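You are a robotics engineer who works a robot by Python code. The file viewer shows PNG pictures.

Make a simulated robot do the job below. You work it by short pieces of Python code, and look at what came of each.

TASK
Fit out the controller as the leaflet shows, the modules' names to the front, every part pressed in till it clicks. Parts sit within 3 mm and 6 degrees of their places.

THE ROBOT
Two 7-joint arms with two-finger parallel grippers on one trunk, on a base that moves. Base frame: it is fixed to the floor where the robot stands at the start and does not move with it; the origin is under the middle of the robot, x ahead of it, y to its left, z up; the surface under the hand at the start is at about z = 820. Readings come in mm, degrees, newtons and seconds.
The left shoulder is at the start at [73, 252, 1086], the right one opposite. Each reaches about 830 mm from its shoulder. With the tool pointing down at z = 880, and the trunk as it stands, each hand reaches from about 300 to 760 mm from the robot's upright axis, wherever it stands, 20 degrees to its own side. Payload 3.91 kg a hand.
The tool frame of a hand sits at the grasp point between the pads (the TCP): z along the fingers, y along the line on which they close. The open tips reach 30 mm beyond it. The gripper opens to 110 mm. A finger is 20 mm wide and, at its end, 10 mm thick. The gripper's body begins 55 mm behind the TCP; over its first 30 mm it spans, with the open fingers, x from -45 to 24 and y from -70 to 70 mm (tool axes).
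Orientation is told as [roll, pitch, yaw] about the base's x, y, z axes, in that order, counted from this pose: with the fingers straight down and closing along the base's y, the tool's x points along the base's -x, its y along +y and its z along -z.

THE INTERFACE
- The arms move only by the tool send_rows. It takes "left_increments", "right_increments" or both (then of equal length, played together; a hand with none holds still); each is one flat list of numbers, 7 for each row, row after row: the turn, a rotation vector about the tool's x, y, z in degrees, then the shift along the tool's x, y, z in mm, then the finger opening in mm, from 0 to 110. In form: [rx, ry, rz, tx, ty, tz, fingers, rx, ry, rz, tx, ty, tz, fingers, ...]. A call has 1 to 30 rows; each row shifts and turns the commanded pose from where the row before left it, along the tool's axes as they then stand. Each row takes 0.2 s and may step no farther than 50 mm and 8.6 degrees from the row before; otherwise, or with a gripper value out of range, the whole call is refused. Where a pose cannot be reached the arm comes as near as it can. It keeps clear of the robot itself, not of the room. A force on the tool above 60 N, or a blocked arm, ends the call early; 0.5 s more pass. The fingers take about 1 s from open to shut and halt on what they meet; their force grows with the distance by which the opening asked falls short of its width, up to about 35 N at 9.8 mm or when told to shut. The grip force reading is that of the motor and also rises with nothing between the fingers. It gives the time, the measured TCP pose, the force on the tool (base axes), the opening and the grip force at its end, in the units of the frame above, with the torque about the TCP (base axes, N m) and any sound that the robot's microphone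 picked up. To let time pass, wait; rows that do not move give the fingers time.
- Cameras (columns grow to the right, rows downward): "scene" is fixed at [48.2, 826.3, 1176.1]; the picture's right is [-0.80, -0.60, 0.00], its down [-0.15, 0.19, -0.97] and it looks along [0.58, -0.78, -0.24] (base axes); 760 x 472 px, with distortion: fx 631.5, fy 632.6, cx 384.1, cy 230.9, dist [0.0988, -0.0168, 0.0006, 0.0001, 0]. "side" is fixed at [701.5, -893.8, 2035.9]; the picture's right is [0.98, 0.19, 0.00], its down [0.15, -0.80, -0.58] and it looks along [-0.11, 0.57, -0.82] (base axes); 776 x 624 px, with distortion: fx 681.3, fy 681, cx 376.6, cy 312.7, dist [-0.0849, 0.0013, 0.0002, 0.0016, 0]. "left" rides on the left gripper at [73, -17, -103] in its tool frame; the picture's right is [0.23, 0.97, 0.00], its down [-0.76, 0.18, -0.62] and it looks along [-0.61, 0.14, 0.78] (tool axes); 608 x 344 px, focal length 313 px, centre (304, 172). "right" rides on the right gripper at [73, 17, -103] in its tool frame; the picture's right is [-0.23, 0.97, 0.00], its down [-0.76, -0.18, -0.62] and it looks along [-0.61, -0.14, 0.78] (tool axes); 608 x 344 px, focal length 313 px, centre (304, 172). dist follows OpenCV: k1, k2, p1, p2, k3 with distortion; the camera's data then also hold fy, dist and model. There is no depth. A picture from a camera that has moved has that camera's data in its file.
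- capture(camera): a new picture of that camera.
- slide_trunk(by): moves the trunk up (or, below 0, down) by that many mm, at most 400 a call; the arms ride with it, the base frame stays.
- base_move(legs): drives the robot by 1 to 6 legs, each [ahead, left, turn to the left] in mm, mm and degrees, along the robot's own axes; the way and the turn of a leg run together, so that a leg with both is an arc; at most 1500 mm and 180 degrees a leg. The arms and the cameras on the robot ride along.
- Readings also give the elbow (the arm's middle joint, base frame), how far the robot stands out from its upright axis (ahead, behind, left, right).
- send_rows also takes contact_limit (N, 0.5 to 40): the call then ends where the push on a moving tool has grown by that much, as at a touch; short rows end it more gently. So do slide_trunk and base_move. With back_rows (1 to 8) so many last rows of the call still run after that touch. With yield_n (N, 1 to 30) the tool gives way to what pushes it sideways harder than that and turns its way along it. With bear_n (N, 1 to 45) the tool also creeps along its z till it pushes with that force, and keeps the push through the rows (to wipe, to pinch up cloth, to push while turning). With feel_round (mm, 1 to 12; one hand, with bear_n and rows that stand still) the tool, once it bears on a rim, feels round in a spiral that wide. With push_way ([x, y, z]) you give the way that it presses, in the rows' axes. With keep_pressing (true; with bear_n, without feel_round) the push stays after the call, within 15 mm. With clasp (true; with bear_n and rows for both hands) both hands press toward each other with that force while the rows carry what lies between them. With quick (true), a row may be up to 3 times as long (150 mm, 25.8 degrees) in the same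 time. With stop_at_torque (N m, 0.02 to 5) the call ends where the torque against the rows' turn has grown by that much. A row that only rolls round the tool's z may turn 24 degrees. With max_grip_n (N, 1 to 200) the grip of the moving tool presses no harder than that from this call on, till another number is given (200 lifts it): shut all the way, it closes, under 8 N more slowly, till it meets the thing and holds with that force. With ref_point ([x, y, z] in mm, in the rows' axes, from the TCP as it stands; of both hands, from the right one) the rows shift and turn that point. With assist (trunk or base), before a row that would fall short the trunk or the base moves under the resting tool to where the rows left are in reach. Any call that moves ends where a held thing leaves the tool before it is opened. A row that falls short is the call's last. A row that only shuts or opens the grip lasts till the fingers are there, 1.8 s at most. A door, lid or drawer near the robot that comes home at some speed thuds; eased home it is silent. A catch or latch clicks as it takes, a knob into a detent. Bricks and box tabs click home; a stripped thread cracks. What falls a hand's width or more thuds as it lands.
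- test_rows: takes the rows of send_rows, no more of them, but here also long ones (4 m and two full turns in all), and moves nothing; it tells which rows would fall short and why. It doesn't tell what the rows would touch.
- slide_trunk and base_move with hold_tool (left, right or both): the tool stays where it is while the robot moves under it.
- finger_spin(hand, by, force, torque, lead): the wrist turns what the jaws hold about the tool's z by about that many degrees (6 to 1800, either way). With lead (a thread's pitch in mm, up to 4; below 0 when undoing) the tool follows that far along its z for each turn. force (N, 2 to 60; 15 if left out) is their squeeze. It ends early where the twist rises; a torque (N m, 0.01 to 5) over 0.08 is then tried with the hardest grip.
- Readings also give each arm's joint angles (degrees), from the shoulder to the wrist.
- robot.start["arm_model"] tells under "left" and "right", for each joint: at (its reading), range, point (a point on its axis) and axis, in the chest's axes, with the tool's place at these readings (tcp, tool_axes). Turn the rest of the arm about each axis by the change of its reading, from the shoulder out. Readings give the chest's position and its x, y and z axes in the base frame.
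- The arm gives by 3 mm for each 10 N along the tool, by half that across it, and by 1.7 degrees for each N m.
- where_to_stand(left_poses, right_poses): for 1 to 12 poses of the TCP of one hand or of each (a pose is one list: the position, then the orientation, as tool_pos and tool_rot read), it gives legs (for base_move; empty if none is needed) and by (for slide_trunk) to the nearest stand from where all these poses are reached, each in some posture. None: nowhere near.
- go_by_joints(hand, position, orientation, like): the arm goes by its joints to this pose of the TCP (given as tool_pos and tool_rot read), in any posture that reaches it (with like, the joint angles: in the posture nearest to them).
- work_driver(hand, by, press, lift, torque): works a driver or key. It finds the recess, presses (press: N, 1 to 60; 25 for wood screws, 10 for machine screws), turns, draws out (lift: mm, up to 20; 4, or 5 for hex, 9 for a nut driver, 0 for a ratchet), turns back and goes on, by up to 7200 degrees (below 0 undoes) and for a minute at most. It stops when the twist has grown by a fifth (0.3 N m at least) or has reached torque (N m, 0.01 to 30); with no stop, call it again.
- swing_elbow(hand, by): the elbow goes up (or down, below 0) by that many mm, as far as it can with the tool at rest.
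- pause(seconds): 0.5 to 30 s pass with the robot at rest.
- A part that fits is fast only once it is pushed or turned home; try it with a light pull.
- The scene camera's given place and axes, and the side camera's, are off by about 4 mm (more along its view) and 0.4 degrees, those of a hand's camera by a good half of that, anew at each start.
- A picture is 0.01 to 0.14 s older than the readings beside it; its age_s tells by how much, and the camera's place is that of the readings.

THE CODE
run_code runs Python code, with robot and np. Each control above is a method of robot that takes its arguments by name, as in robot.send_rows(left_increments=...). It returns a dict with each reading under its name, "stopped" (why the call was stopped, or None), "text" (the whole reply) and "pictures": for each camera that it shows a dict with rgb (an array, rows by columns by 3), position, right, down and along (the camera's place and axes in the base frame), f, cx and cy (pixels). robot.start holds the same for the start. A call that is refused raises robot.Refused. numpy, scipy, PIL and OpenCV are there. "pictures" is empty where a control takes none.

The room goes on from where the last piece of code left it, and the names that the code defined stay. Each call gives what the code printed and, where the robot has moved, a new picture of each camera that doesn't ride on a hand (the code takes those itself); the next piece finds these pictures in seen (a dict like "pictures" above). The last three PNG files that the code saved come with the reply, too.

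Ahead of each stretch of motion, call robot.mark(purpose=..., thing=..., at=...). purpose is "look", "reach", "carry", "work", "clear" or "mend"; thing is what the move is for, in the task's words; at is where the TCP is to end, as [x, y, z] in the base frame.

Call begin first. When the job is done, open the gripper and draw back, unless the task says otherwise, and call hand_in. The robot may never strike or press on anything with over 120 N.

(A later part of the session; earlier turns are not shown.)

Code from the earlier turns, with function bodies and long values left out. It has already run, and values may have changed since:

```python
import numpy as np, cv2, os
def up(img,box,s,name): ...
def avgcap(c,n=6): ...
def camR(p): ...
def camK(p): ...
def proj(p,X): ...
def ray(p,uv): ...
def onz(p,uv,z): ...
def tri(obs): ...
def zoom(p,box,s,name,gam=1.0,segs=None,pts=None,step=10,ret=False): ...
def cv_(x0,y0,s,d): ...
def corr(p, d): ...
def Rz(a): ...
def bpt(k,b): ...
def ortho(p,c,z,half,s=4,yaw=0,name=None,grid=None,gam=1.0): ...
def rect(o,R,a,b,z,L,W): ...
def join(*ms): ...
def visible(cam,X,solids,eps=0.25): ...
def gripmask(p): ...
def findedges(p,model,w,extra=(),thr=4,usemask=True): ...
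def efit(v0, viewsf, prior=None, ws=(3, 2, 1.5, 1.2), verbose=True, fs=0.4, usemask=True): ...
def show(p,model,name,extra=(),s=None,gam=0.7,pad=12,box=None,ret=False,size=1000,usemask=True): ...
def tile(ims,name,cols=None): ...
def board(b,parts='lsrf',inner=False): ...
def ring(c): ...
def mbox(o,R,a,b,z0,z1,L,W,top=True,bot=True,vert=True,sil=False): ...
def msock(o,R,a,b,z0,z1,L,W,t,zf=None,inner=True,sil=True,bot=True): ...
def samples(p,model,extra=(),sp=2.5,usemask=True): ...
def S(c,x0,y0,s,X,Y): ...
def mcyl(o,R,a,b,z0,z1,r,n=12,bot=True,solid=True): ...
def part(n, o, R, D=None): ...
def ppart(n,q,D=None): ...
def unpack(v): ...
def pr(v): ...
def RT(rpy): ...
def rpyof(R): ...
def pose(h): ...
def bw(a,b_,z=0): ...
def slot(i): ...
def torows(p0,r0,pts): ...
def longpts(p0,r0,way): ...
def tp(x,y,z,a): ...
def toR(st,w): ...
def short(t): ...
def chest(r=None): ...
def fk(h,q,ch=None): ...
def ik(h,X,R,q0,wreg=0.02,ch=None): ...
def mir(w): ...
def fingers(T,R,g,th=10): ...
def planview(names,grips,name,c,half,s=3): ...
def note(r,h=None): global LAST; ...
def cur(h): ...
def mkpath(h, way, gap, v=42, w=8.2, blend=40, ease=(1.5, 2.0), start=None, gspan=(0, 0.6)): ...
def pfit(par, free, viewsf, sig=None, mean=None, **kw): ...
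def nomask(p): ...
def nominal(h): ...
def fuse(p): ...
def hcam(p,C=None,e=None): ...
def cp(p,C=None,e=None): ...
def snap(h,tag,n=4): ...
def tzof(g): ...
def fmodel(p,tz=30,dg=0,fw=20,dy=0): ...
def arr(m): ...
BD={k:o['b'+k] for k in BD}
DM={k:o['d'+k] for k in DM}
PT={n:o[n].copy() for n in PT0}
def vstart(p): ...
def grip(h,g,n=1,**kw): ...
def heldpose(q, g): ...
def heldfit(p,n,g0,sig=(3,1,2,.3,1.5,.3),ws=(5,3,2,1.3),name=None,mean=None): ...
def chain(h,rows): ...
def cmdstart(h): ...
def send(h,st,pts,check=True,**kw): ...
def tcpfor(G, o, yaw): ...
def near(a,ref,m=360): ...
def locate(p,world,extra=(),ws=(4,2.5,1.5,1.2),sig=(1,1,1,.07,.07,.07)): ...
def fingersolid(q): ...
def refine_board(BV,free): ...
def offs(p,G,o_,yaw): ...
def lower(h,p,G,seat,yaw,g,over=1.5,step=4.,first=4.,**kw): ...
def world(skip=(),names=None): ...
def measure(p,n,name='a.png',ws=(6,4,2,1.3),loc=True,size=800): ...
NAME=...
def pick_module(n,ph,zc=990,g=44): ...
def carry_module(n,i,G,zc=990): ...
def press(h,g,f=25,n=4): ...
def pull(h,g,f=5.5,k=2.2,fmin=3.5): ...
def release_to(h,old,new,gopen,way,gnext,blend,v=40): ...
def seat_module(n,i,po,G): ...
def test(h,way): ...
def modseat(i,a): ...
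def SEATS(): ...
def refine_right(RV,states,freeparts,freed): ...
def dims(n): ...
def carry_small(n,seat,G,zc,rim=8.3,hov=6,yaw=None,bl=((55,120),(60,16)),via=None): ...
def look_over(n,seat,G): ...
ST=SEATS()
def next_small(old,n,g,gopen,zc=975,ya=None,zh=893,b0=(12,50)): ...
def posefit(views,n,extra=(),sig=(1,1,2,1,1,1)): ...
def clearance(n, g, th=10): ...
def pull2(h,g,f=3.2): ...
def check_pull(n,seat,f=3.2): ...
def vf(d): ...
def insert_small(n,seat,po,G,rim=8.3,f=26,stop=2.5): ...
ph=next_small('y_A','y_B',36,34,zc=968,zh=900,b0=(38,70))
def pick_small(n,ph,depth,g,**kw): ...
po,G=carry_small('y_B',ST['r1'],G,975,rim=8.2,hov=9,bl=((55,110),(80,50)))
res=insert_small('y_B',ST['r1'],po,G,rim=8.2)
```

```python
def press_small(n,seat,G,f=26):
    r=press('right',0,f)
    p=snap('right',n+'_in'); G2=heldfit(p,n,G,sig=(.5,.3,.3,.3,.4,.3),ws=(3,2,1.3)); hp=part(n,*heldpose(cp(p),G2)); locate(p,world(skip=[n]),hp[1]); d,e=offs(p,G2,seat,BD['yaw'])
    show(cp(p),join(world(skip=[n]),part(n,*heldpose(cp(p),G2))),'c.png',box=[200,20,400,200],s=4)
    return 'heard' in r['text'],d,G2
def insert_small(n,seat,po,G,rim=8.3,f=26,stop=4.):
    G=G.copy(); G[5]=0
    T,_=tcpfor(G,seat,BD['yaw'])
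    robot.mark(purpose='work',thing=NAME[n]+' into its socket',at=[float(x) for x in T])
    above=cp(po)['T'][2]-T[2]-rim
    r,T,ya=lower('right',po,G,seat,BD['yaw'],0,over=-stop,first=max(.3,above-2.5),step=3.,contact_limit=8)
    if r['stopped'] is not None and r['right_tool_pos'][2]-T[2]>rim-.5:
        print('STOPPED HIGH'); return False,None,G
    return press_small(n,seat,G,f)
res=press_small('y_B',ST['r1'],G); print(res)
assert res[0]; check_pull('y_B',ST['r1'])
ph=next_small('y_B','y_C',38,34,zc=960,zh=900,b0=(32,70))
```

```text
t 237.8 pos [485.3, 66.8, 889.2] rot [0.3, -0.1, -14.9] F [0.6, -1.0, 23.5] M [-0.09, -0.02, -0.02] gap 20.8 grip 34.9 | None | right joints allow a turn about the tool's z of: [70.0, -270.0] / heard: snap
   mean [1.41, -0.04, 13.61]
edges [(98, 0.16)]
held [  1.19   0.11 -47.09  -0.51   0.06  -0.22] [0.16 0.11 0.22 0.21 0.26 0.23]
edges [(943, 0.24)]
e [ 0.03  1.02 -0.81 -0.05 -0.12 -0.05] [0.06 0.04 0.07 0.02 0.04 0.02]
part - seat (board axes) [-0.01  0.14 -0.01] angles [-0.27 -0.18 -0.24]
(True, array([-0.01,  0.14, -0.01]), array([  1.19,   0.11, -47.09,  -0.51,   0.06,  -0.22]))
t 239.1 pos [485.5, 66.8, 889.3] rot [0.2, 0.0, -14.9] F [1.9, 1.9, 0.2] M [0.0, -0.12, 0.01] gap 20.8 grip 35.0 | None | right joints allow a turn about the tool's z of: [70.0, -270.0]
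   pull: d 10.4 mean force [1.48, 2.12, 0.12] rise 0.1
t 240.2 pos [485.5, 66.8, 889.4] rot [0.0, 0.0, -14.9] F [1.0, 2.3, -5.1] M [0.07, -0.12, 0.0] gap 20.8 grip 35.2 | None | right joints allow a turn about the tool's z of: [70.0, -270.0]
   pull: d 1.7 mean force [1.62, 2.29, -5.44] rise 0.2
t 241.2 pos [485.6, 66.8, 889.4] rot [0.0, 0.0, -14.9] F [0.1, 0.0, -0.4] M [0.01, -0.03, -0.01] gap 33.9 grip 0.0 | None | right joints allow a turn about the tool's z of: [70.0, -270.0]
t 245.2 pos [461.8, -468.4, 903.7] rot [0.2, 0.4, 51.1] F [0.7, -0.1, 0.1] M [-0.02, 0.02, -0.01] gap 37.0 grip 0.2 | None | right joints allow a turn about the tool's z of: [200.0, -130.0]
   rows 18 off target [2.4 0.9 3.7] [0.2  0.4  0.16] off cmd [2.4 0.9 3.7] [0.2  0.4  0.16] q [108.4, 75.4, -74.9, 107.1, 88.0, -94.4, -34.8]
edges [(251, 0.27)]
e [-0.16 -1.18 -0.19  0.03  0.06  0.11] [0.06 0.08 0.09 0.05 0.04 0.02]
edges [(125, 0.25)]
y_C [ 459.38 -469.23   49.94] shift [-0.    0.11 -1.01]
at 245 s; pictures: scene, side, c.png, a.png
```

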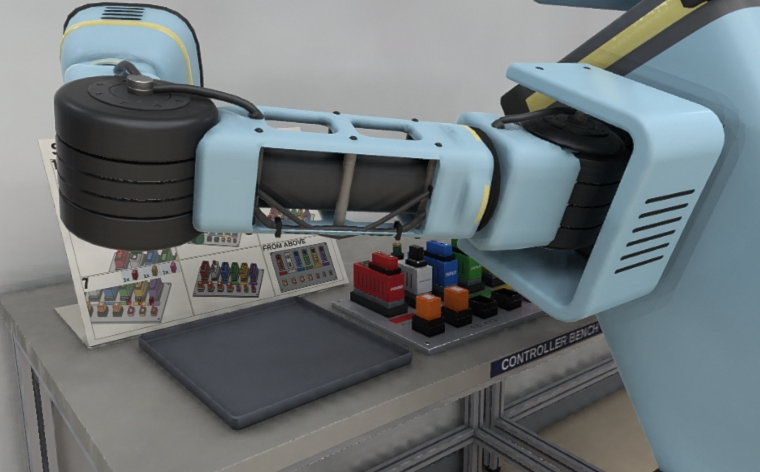

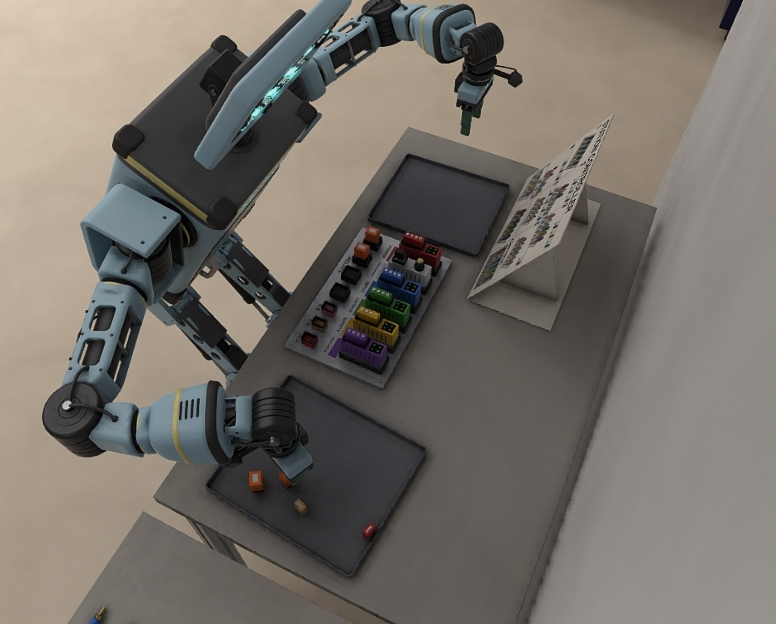

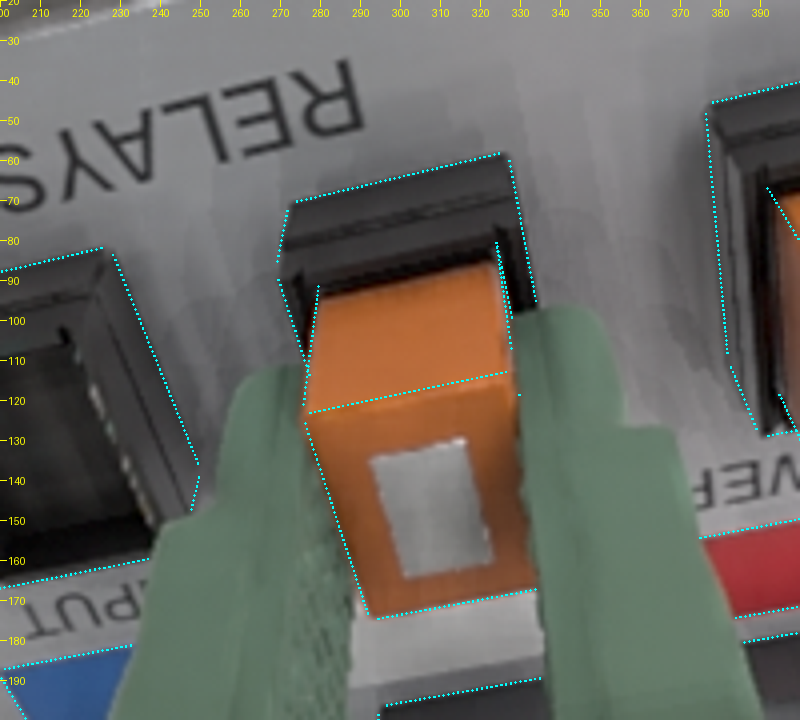

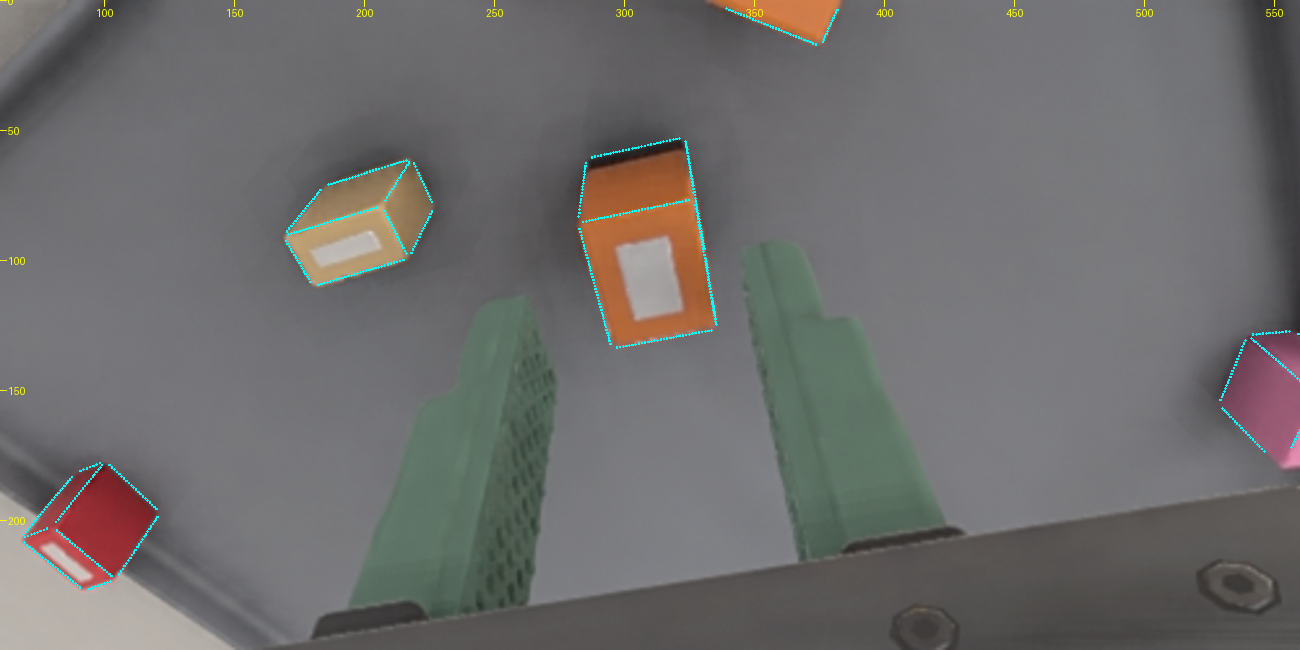

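```python
G=pick_small('y_C',ph,20,37)
po,G=carry_small('y_C',ST['r2'],G,966,rim=8.2,hov=8,bl=((50,110),(90,42)))
```

```text
t 246.6 pos [459.3, -468.5, 868.1] rot [-0.1, -0.2, 49.9] F [0.5, -0.5, 0.6] M [0.01, -0.03, -0.01] gap 37.0 grip 0.1 | None | right joints allow a turn about the tool's z of: [200.0, -130.0]
   rows 5 off target [-0.1  0.7 -0.6] [-0.1  -0.2  -0.04] off cmd [1.7 0.3 2.1] [0.16 0.19 0.22] q [104.3, 76.2, -76.2, 107.6, 85.7, -88.9, -33.7]
t 247.4 pos [459.4, -468.4, 868.1] rot [-0.1, -0.2, 49.9] F [-0.8, 0.6, 0.4] M [-0.02, 0.02, 0.01] gap 20.6 grip 35.1 | None | right joints allow a turn about the tool's z of: [200.0, -130.0]
edges [(104, 0.34)]
held [  0.85  -0.08 -45.76  -0.22  -0.43  -0.14] [0.16 0.13 0.3  0.22 0.23 0.25]
   grip depth 19.6
t 251.3 pos [469.6, 15.4, 903.0] rot [0.1, -0.3, -14.6] F [-0.1, -0.4, -0.7] M [0.01, -0.02, -0.07] gap 20.6 grip 35.0 | None | right joints allow a turn about the tool's z of: [60.0, -270.0]
   rows 18 off target [-2.2  0.3 -0.1] [ 0.1  -0.3   0.16] off cmd [-2.2  0.3 -0.1] [ 0.1  -0.3   0.16] q [120.1, 7.4, -88.2, 114.8, 89.8, -91.8, 107.1]
edges [(108, 0.26)]
held [  0.19   0.05 -45.2   -0.54   0.08  -0.43] [0.14 0.1  0.27 0.21 0.24 0.3 ]
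edges [(1234, 0.3)]
e [ 0.39  0.12 -0.87 -0.04 -0.21 -0.01] [0.05 0.05 0.05 0.02 0.03 0.01]
part - seat (board axes) [-1.86  1.11 15.07] angles [-0.42 -0.45 -0.13]
at 251 s; pictures: scene, side, b.png, a.png
```

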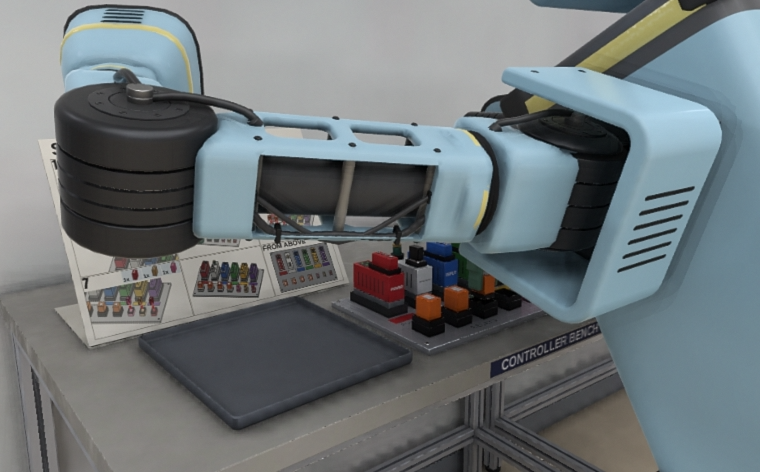

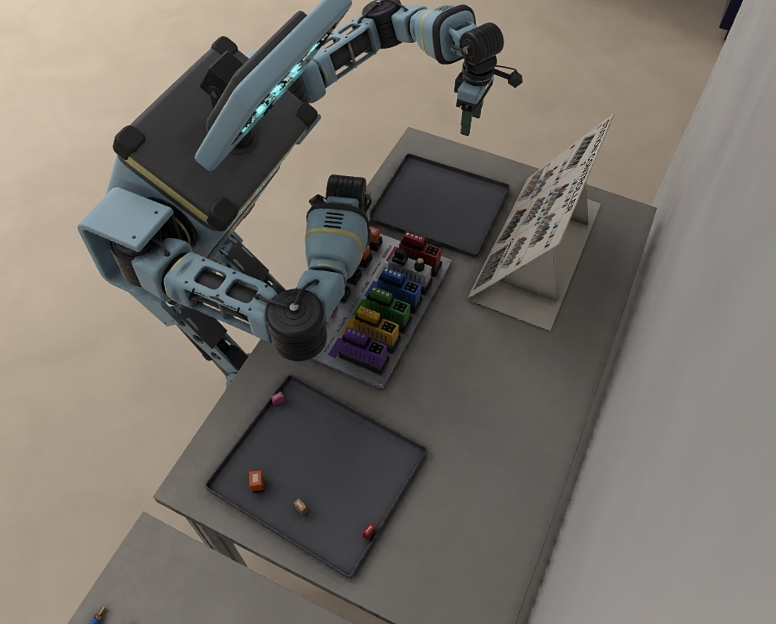

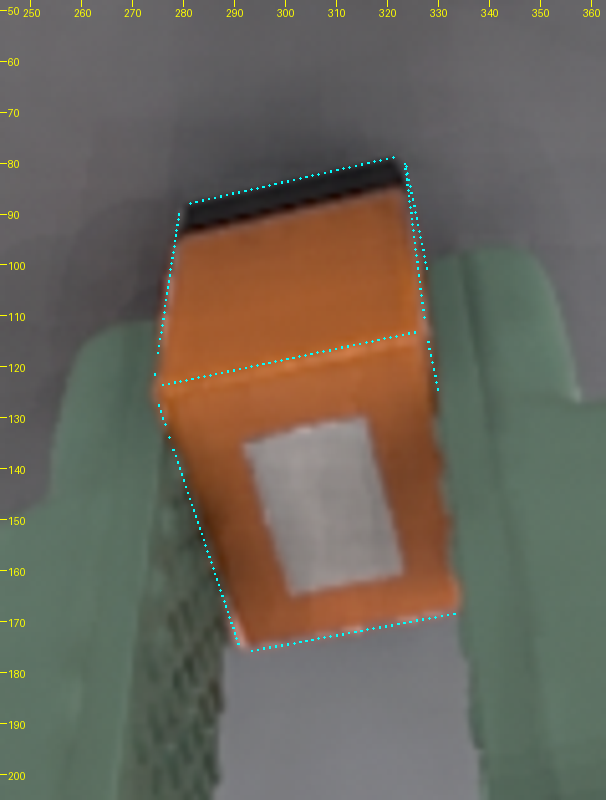

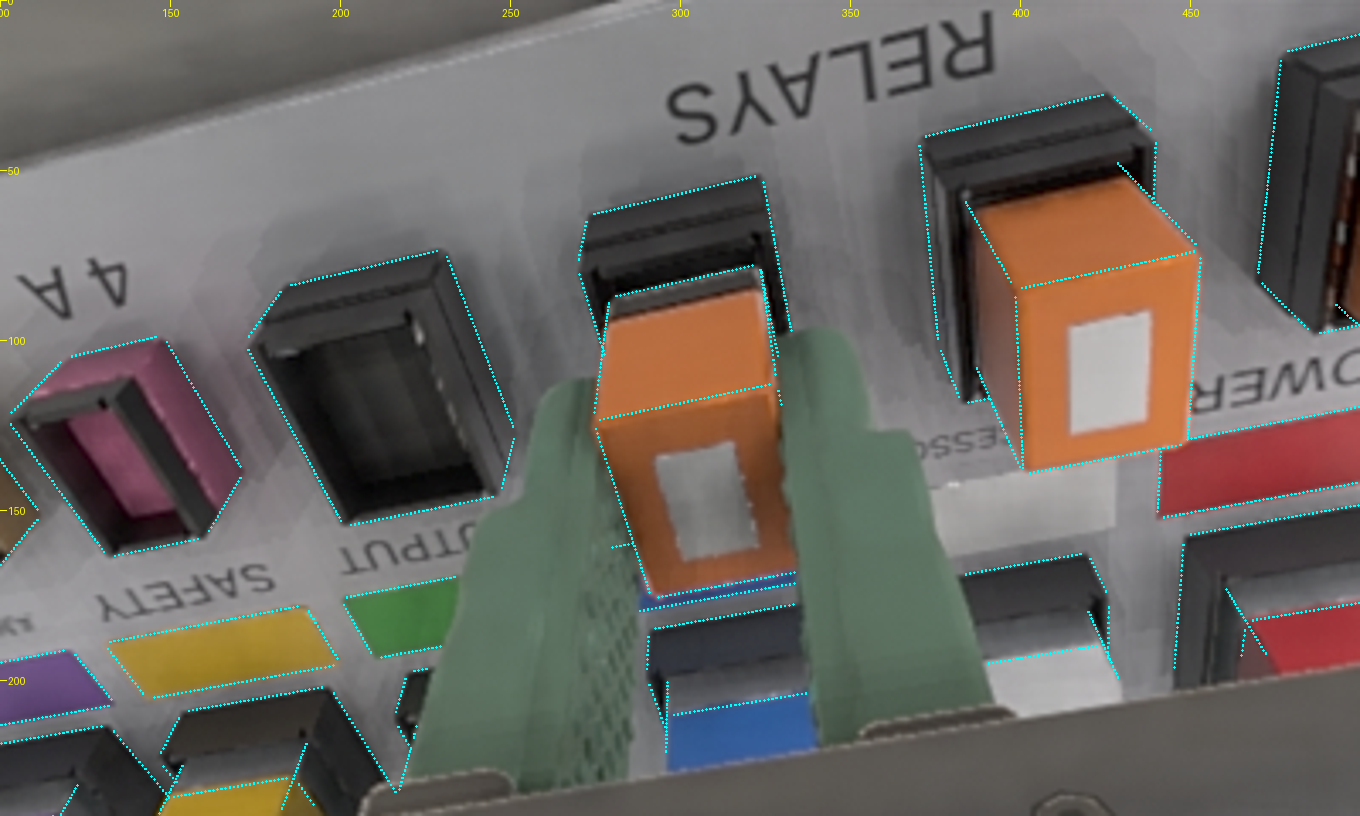

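```python
res=insert_small('y_C',ST['r2'],po,G,rim=8.2); print(res)
assert res[0]; check_pull('y_C',ST['r2'])
ph=next_small('y_C','y_D',38,34,zc=948,zh=900,b0=(24,70))
```

```text
t 252.5 pos [472.7, 14.6, 893.2] rot [0.2, 0.6, -15.0] F [-1.2, 1.8, 5.4] M [0.08, 0.07, 0.0] gap 20.6 grip 35.0 | None | right joints allow a turn about the tool's z of: [60.0, -270.0]
   rows 4 off target [ 0.3 -0.2  2.9] [ 0.2  0.6 -0.1] off cmd [-0.9  1.1  1.2] [0.32 0.07 0.06] q [119.0, 7.9, -88.9, 114.2, 89.3, -91.1, 106.5]
   above seat 6.9 seat TCP [472.4  14.8 886.3]
t 253.4 pos [471.7, 14.6, 887.7] rot [0.2, 0.3, -15.1] F [-2.6, 0.1, 23.5] M [-0.05, -0.02, 0.01] gap 20.6 grip 34.8 | None | right joints allow a turn about the tool's z of: [60.0, -270.0] / heard: snap
   mean [-2.1, 0.77, 13.57]
edges [(99, 0.2)]
held [ -0.12   0.2  -45.21  -0.71   0.3    0.1 ] [0.16 0.11 0.23 0.22 0.24 0.24]
edges [(1071, 0.27)]
e [ 1.14 -0.03 -0.72 -0.07 -0.21  0.01] [0.04 0.04 0.05 0.02 0.03 0.01]
part - seat (board axes) [-0.55  0.41  0.72] angles [-0.51  0.28 -0.1 ]
(True, array([-0.55,  0.41,  0.72]), array([ -0.12,   0.2 , -45.21,  -0.71,   0.3 ,   0.1 ]))
t 254.7 pos [471.8, 14.3, 887.8] rot [0.4, 0.4, -15.0] F [0.5, 5.3, -2.7] M [0.16, -0.06, 0.01] gap 20.6 grip 35.2 | None | right joints allow a turn about the tool's z of: [60.0, -270.0]
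   pull: d 10.4 mean force [-0.37, 5.14, -2.18] rise 0.1
t 255.8 pos [472.0, 14.4, 887.9] rot [0.3, 0.7, -15.0] F [-3.2, 4.2, -4.2] M [0.18, 0.01, -0.02] gap 20.6 grip 35.0 | None | right joints allow a turn about the tool's z of: [60.0, -270.0]
   pull: d 0.8 mean force [-2.06, 4.27, -4.29] rise 0.2
t 256.8 pos [472.0, 14.4, 887.9] rot [0.3, 0.6, -15.0] F [0.6, 0.3, -0.1] M [-0.02, -0.04, 0.01] gap 33.6 grip 0.2 | None | right joints allow a turn about the tool's z of: [60.0, -270.0]
t 260.5 pos [405.8, -489.4, 904.3] rot [0.0, -0.7, -71.4] F [0.2, 0.5, -0.6] M [0.03, 0.01, 0.0] gap 36.6 grip 0.1 | None | right joints allow a turn about the tool's z of: [80.0, -250.0]
   rows 16 off target [2.1 0.5 4.3] [ 0.   -0.7  -0.05] off cmd [2.1 0.5 4.3] [ 0.   -0.7  -0.05] q [110.3, 86.2, -78.5, 113.6, 89.4, -91.5, 84.0]
edges [(85, 0.31)]
e [ 1.14 -0.45  0.1  -0.01  0.01 -0.01] [0.32 0.35 0.51 0.07 0.06 0.07]
edges [(123, 0.37)]
y_D [ 404.3  -489.77  107.82] shift [ 0.59  0.14 -0.83]
at 260 s; pictures: scene, side, c.png, a.png
```

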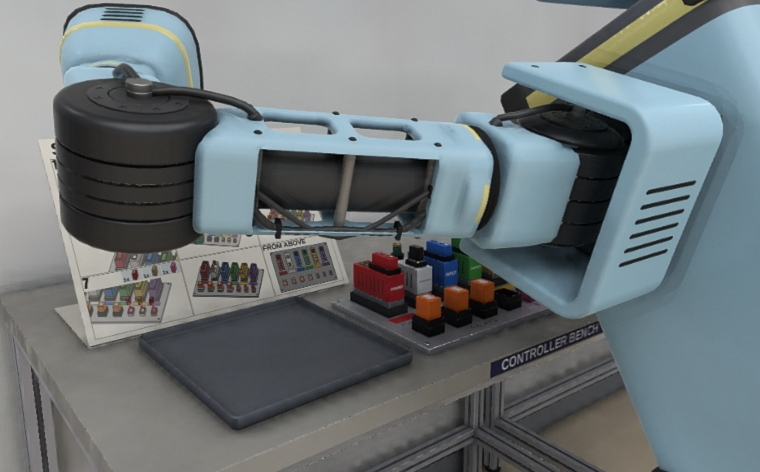

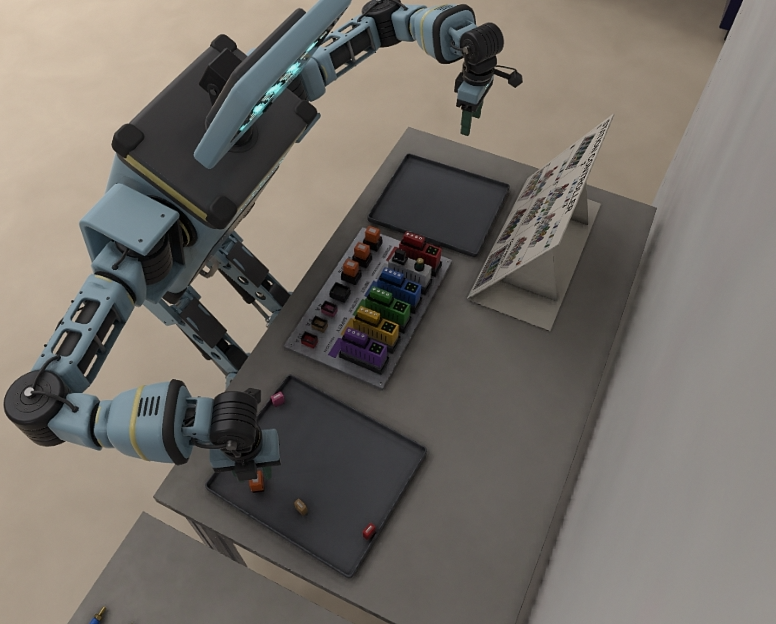

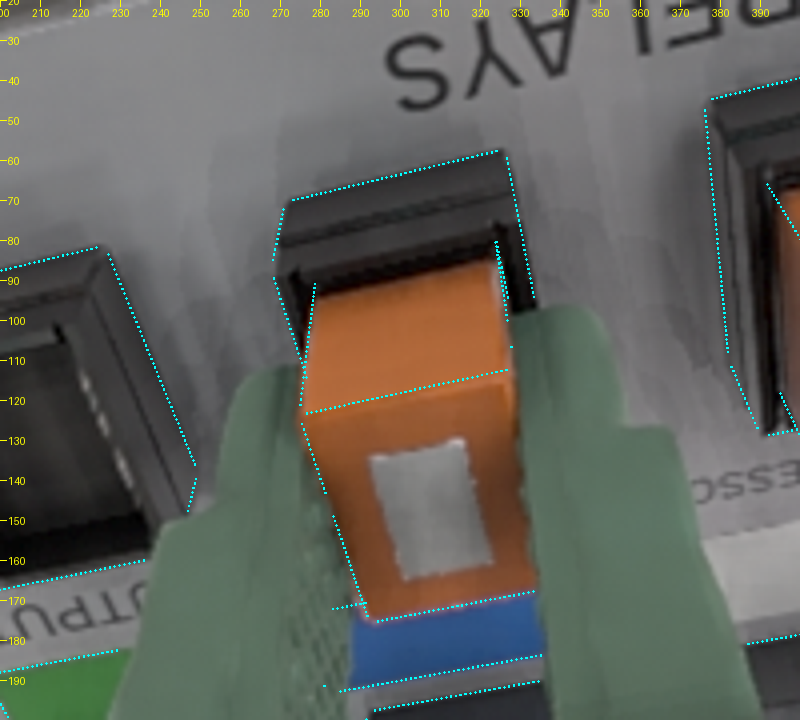

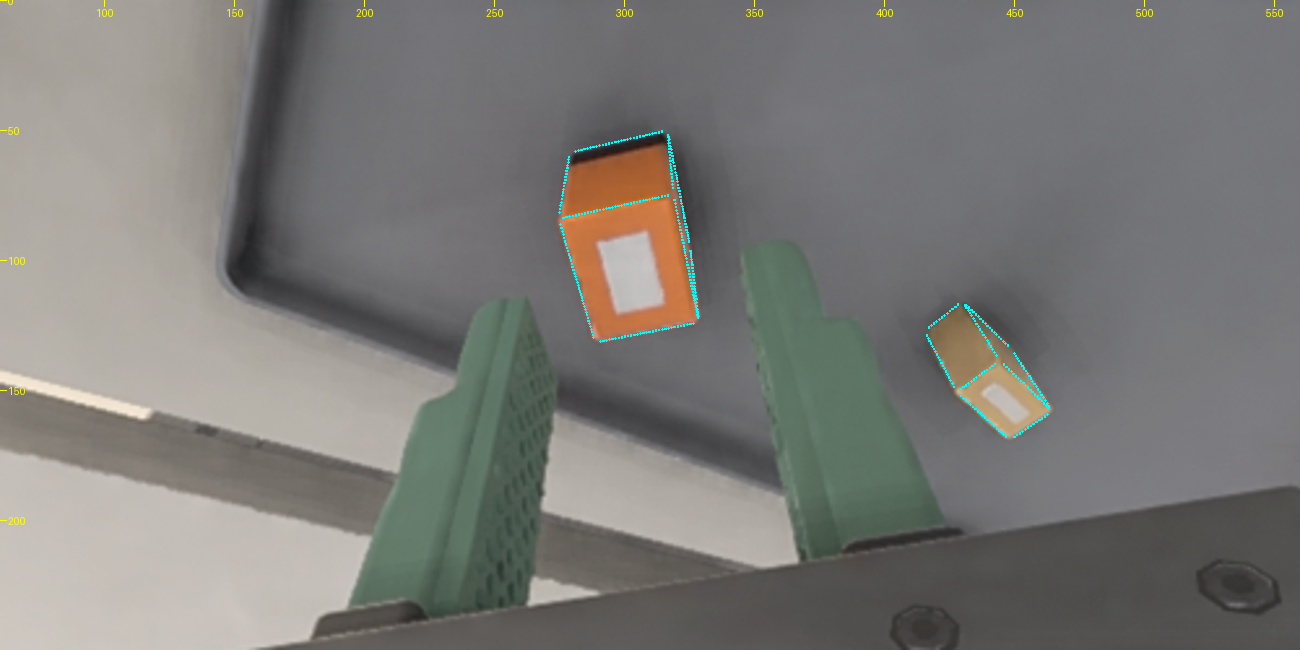

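```python
G=pick_small('y_D',ph,20,37)
po,G=carry_small('y_D',ST['r3'],G,938,rim=8.2,hov=8,bl=((40,100),(70,22)))
```

```text
t 262.0 pos [402.9, -488.0, 869.8] rot [-0.2, 0.2, -72.2] F [0.3, 0.6, -0.8] M [0.04, -0.01, -0.03] gap 36.6 grip 0.0 | None | right joints allow a turn about the tool's z of: [80.0, -250.0]
   rows 6 off target [-1.4  1.8  1.1] [-0.2   0.2  -0.02] off cmd [1.4 1.1 5.8] [-0.21 -0.51 -0.08] q [106.3, 86.4, -80.6, 113.3, 87.5, -86.3, 84.4]
t 262.8 pos [402.8, -487.9, 869.8] rot [-0.2, 0.2, -72.2] F [-0.5, 0.1, -0.5] M [-0.02, 0.01, 0.05] gap 20.9 grip 35.0 | None | right joints allow a turn about the tool's z of: [80.0, -250.0]
edges [(104, 0.24)]
held [  0.98   0.01 -46.8   -0.13  -0.64  -0.17] [0.15 0.12 0.28 0.22 0.22 0.24]
   grip depth 18.6
t 266.3 pos [459.1, -37.8, 903.0] rot [-0.1, -0.1, -14.6] F [1.1, 0.0, -0.5] M [0.0, 0.0, -0.01] gap 20.9 grip 34.9 | None | right joints allow a turn about the tool's z of: [70.0, -270.0]
   rows 16 off target [ 1.3 -0.7 -1.1] [-0.1  -0.1   0.13] off cmd [ 1.3 -0.7 -1.1] [-0.1  -0.1   0.13] q [114.8, 16.9, -84.1, 122.6, 87.6, -96.7, 105.0]
edges [(106, 0.22)]
held [  0.26   0.2  -46.18  -0.34  -0.36  -0.47] [0.14 0.1  0.27 0.21 0.23 0.29]
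edges [(1182, 0.25)]
e [-0.42  0.09 -0.95 -0.06 -0.19  0.02] [0.04 0.05 0.04 0.02 0.03 0.02]
part - seat (board axes) [-0.23 -0.38 14.88] angles [-0.46 -0.7  -0.15]
at 266 s; pictures: scene, side, b.png, a.png
```

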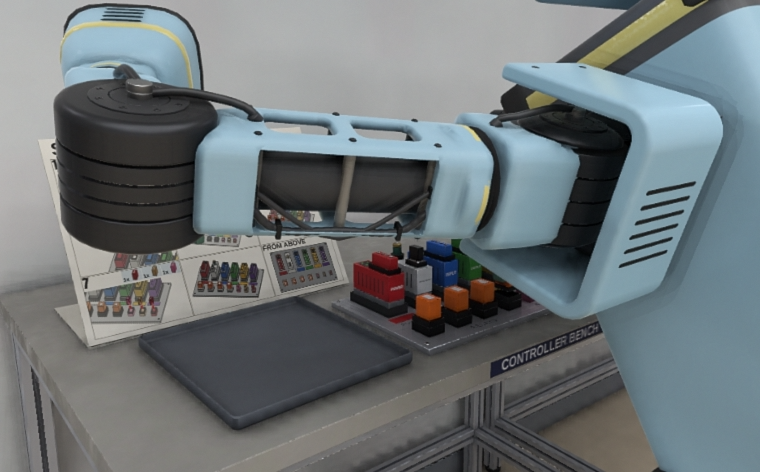

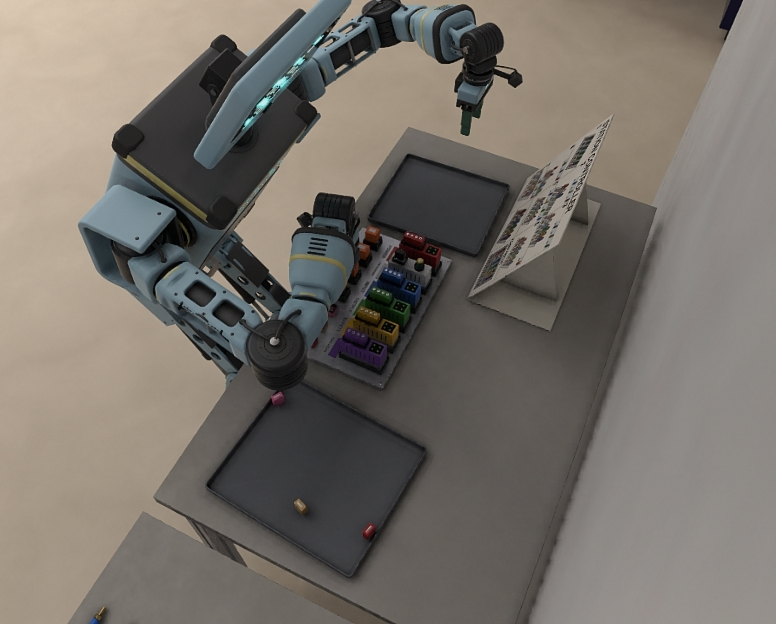

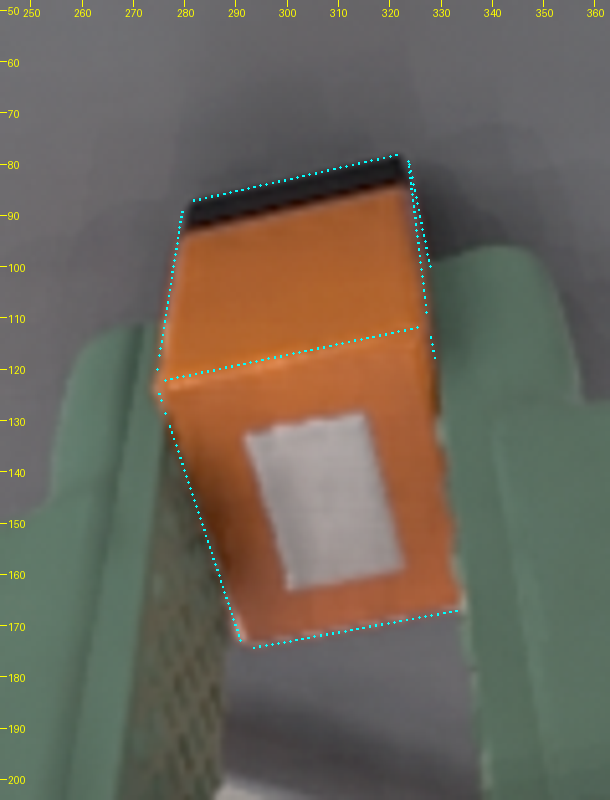

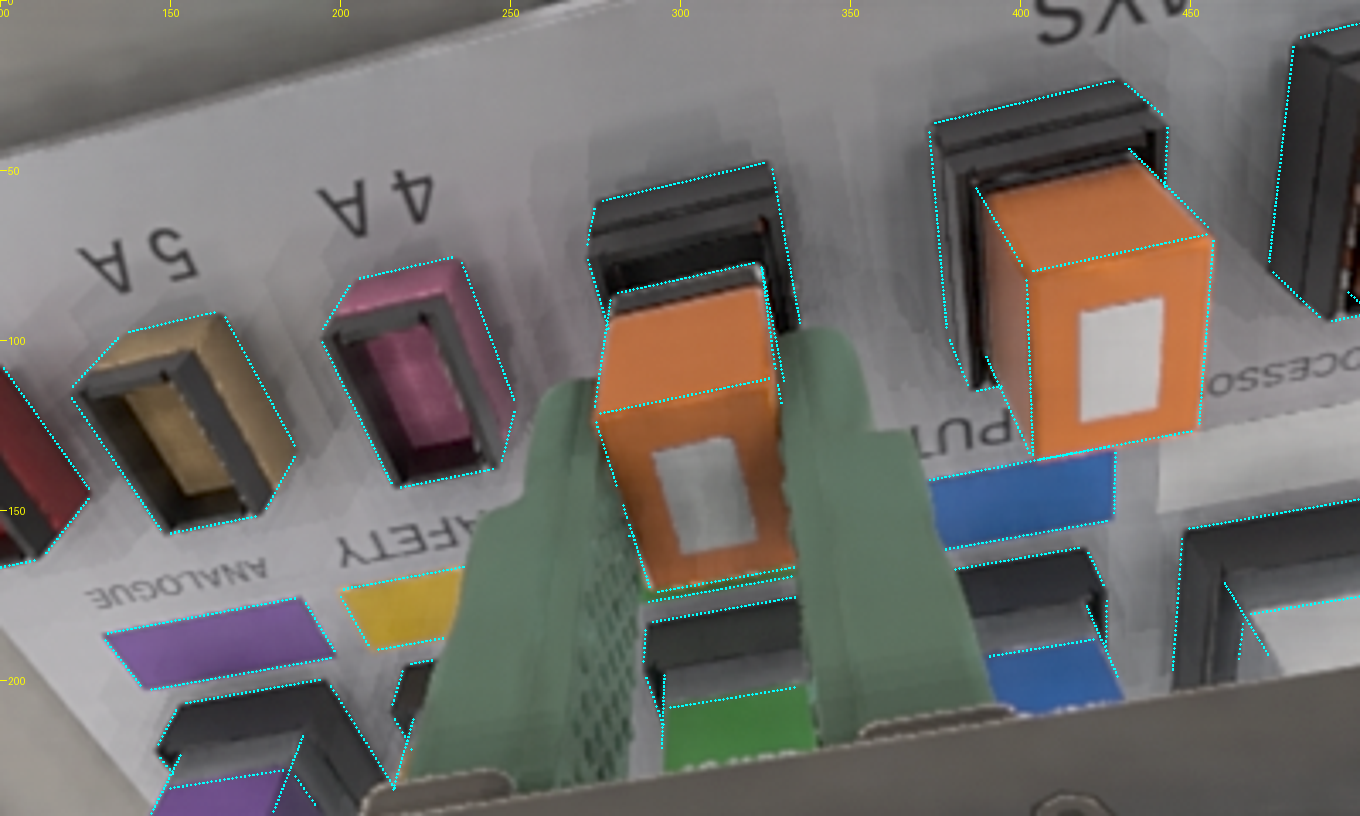

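```python
res=insert_small('y_D',ST['r3'],po,G,rim=8.2); print(res)
assert res[0]; check_pull('y_D',ST['r3'])
ph=next_small('y_D','u_pink',28,34,zc=938,zh=892,b0=(18,60))
```

```text
t 267.4 pos [459.1, -37.9, 895.7] rot [0.6, 0.2, -15.0] F [0.7, 3.2, 2.3] M [0.15, -0.01, 0.04] gap 20.9 grip 35.4 | None | right joints allow a turn about the tool's z of: [70.0, -270.0]
   rows 4 off target [ 0.7 -0.4  4.4] [ 0.6  0.2 -0.1] off cmd [ 0.8 -0.9  2.5] [ 0.48 -0.14  0.04] q [113.7, 17.5, -84.6, 122.8, 86.5, -95.8, 105.1]
   above seat 8.4 seat TCP [458.42 -37.5  887.28]
t 268.4 pos [458.0, -38.1, 890.6] rot [0.5, 0.1, -15.1] F [-0.7, 2.2, 22.6] M [0.01, 0.08, 0.0] gap 20.9 grip 35.0 | None | right joints allow a turn about the tool's z of: [70.0, -270.0] / heard: snap
   mean [-0.22, 2.17, 13.41]
edges [(94, 0.34)]
held [  0.07   0.32 -45.98  -0.6   -0.26   0.02] [0.2  0.12 0.23 0.23 0.28 0.25]
edges [(978, 0.25)]
e [-0.36  0.11 -1.58 -0.06 -0.18 -0.03] [0.04 0.04 0.04 0.02 0.03 0.02]
part - seat (board axes) [-0.7   0.34  1.38] angles [-0.18 -0.38 -0.19]
(True, array([-0.7 ,  0.34,  1.38]), array([  0.07,   0.32, -45.98,  -0.6 ,  -0.26,   0.02]))
t 269.7 pos [458.2, -38.2, 890.6] rot [0.5, 0.3, -15.0] F [1.2, 4.7, -1.0] M [0.03, -0.07, -0.01] gap 20.9 grip 35.6 | None | right joints allow a turn about the tool's z of: [70.0, -270.0]
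   pull: d 10.0 mean force [1.01, 3.73, -0.21] rise 0.0
t 270.8 pos [458.2, -38.2, 890.7] rot [0.5, 0.3, -15.0] F [0.8, 3.7, -4.4] M [0.13, -0.04, 0.04] gap 20.9 grip 34.7 | None | right joints allow a turn about the tool's z of: [70.0, -270.0]
   pull: d 1.6 mean force [1.18, 4.1, -5.09] rise 0.1
t 272.0 pos [458.2, -38.2, 890.7] rot [0.5, 0.3, -15.1] F [0.8, -0.1, -0.2] M [-0.01, -0.01, 0.01] gap 33.6 grip 0.0 | None | right joints allow a turn about the tool's z of: [70.0, -270.0]
t 274.6 pos [396.9, -316.9, 893.6] rot [-0.1, -0.1, 43.9] F [-0.3, 0.4, 0.9] M [-0.04, -0.02, 0.0] gap 28.0 grip 0.0 | None | right joints allow a turn about the tool's z of: [160.0, -170.0]
   rows 11 off target [ 1.3 -1.1  1.6] [-0.1  -0.1   0.02] off cmd [ 1.3 -1.1  1.6] [-0.1  -0.1   0.02] q [104.9, 73.6, -73.7, 137.0, 87.8, -94.0, 4.1]
edges [0]
e [0. 0. 0. 0. 0. 0.] [1.   1.   1.   0.07 0.07 0.07]
edges [(83, 0.39)]
u_pink [ 395.57 -315.12   44.58] shift [-0.07  0.67  0.7 ]
at 275 s; pictures: scene, side, c.png, a.png
```

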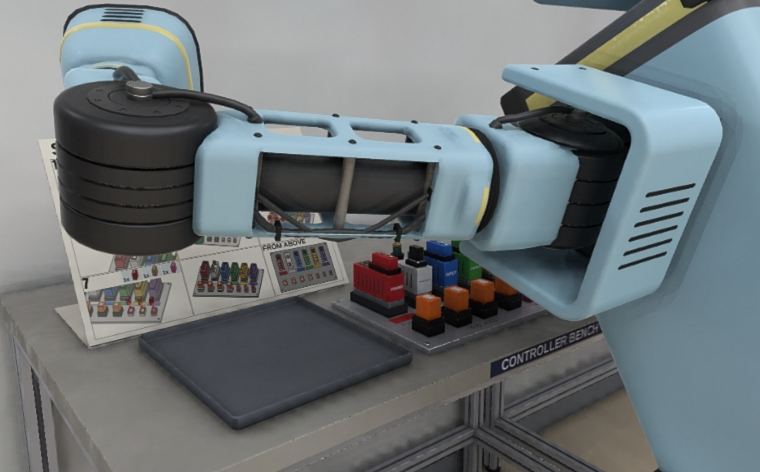

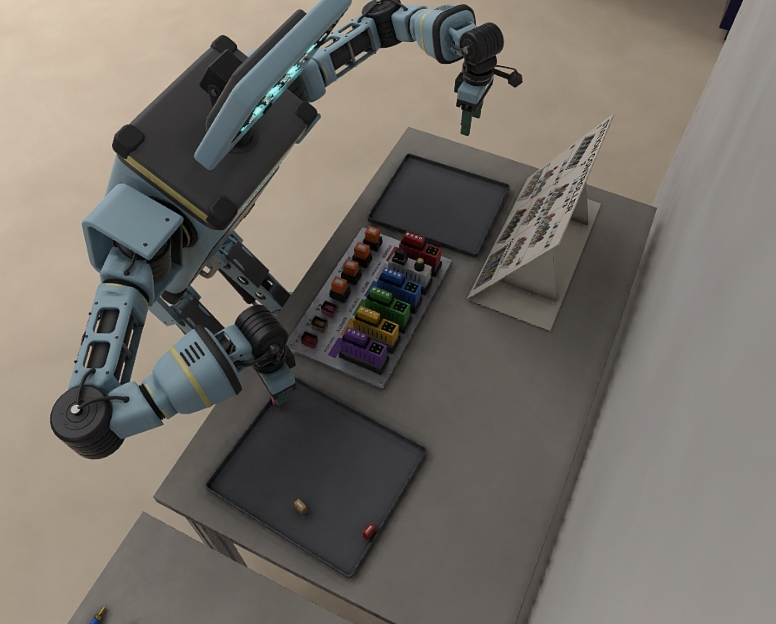

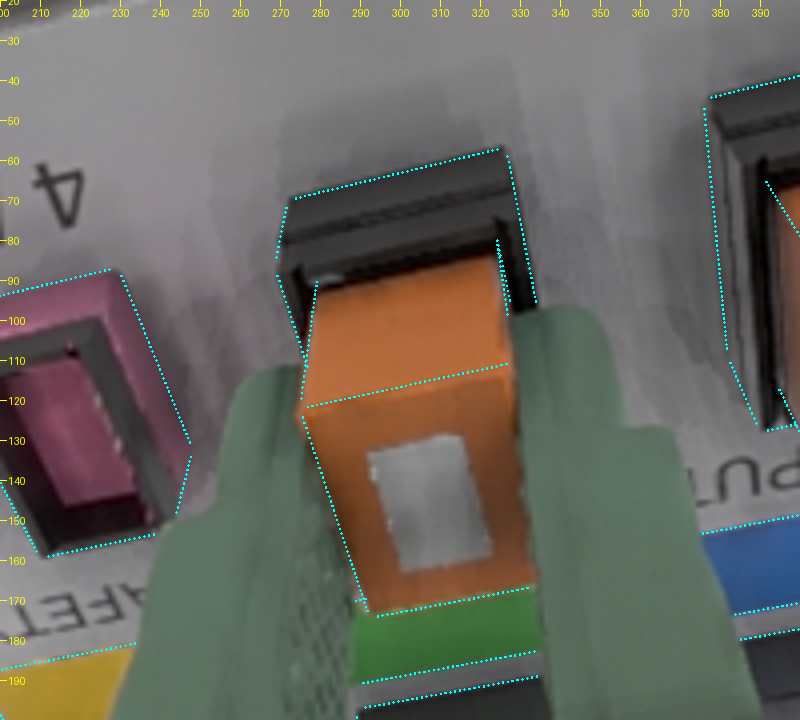

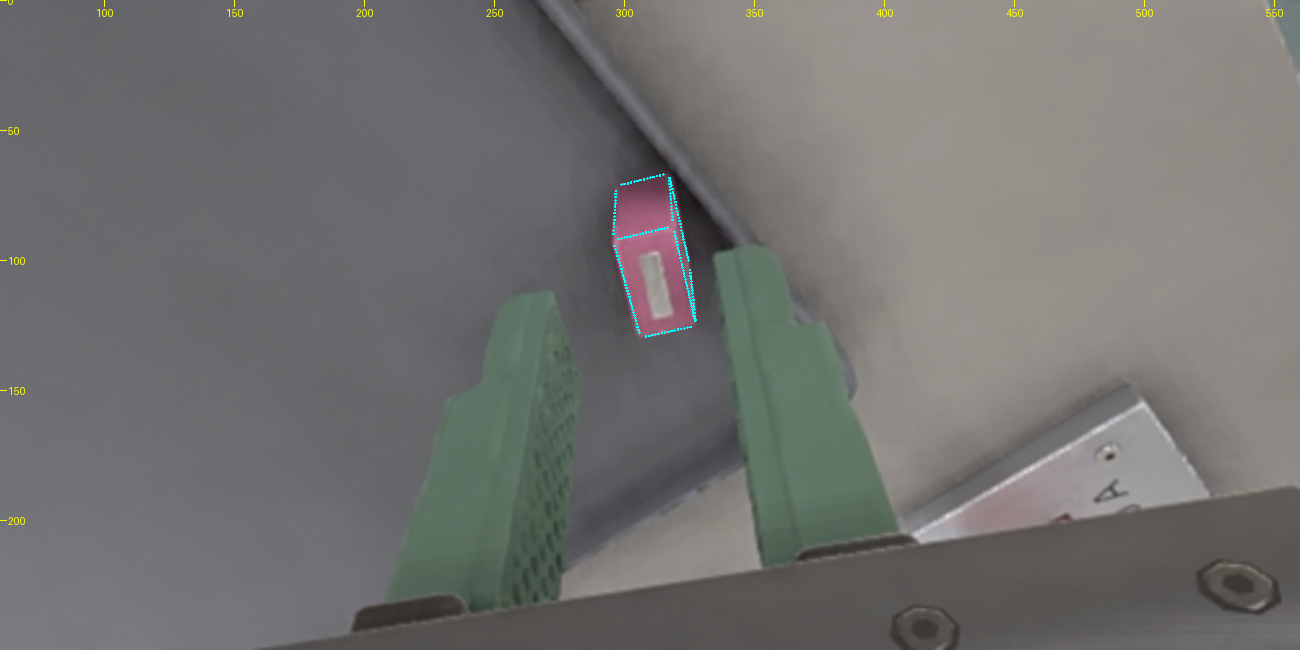

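```python
DM.update(uL=21.9,uW=11.9,uH=27.2); measure(ph,'u_pink',name=None,loc=False,ws=(2,1.3))
G=pick_small('u_pink',ph,12.5,28)
po,G=carry_small('u_pink',ST['u_pink'],G,930,rim=8.2,hov=8,bl=((38,70),(50,18)))
```

```text
edges [(84, 0.26)]
u_pink [ 395.51 -315.17   43.21] shift [-0.06 -0.05 -1.37]
t 276.0 pos [395.4, -315.9, 868.0] rot [-0.1, 0.5, 43.4] F [0.9, -0.8, -0.3] M [0.02, -0.03, -0.02] gap 28.0 grip 0.0 | None | right joints allow a turn about the tool's z of: [160.0, -170.0]
   rows 5 off target [-0.1 -0.7 -0. ] [-0.1   0.5   0.19] off cmd [ 1.2 -2.2  1.3] [-0.23  0.37  0.21] q [103.6, 73.3, -78.1, 137.2, 83.6, -91.0, 5.2]
t 276.6 pos [395.4, -315.9, 867.9] rot [0.0, 0.4, 43.3] F [-0.3, 0.1, 0.6] M [-0.01, 0.02, 0.0] gap 10.8 grip 34.8 | None | right joints allow a turn about the tool's z of: [160.0, -170.0]
edges [(60, 0.37)]
held [  0.67   0.22 -45.14  -0.06   0.29   0.03] [0.24 0.11 0.41 0.24 0.42 0.29]
   grip depth 12.1
t 279.5 pos [444.3, -83.0, 903.7] rot [0.0, -0.4, -15.0] F [0.2, 0.7, 0.7] M [0.01, -0.02, 0.01] gap 10.8 grip 35.2 | None | right joints allow a turn about the tool's z of: [70.0, -270.0]
   rows 12 off target [-1.1  1.9  1.3] [ 0.   -0.4  -0.07] off cmd [-1.1  1.9  1.3] [ 0.   -0.4  -0.07] q [113.3, 25.7, -81.9, 129.4, 87.6, -98.0, 103.2]
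edges [(55, 0.27)]
held [  0.79   0.17 -45.51  -0.22  -0.55   0.03] [0.22 0.11 0.43 0.29 0.33 0.37]
edges [(989, 0.27)]
e [-0.12  0.27 -1.44 -0.1  -0.19 -0.03] [0.06 0.05 0.06 0.03 0.03 0.02]
part - seat (board axes) [-1.25  1.17 14.95] angles [-0.23 -1.13 -0.1 ]
at 279 s; pictures: scene, side, b.png, a.png
```

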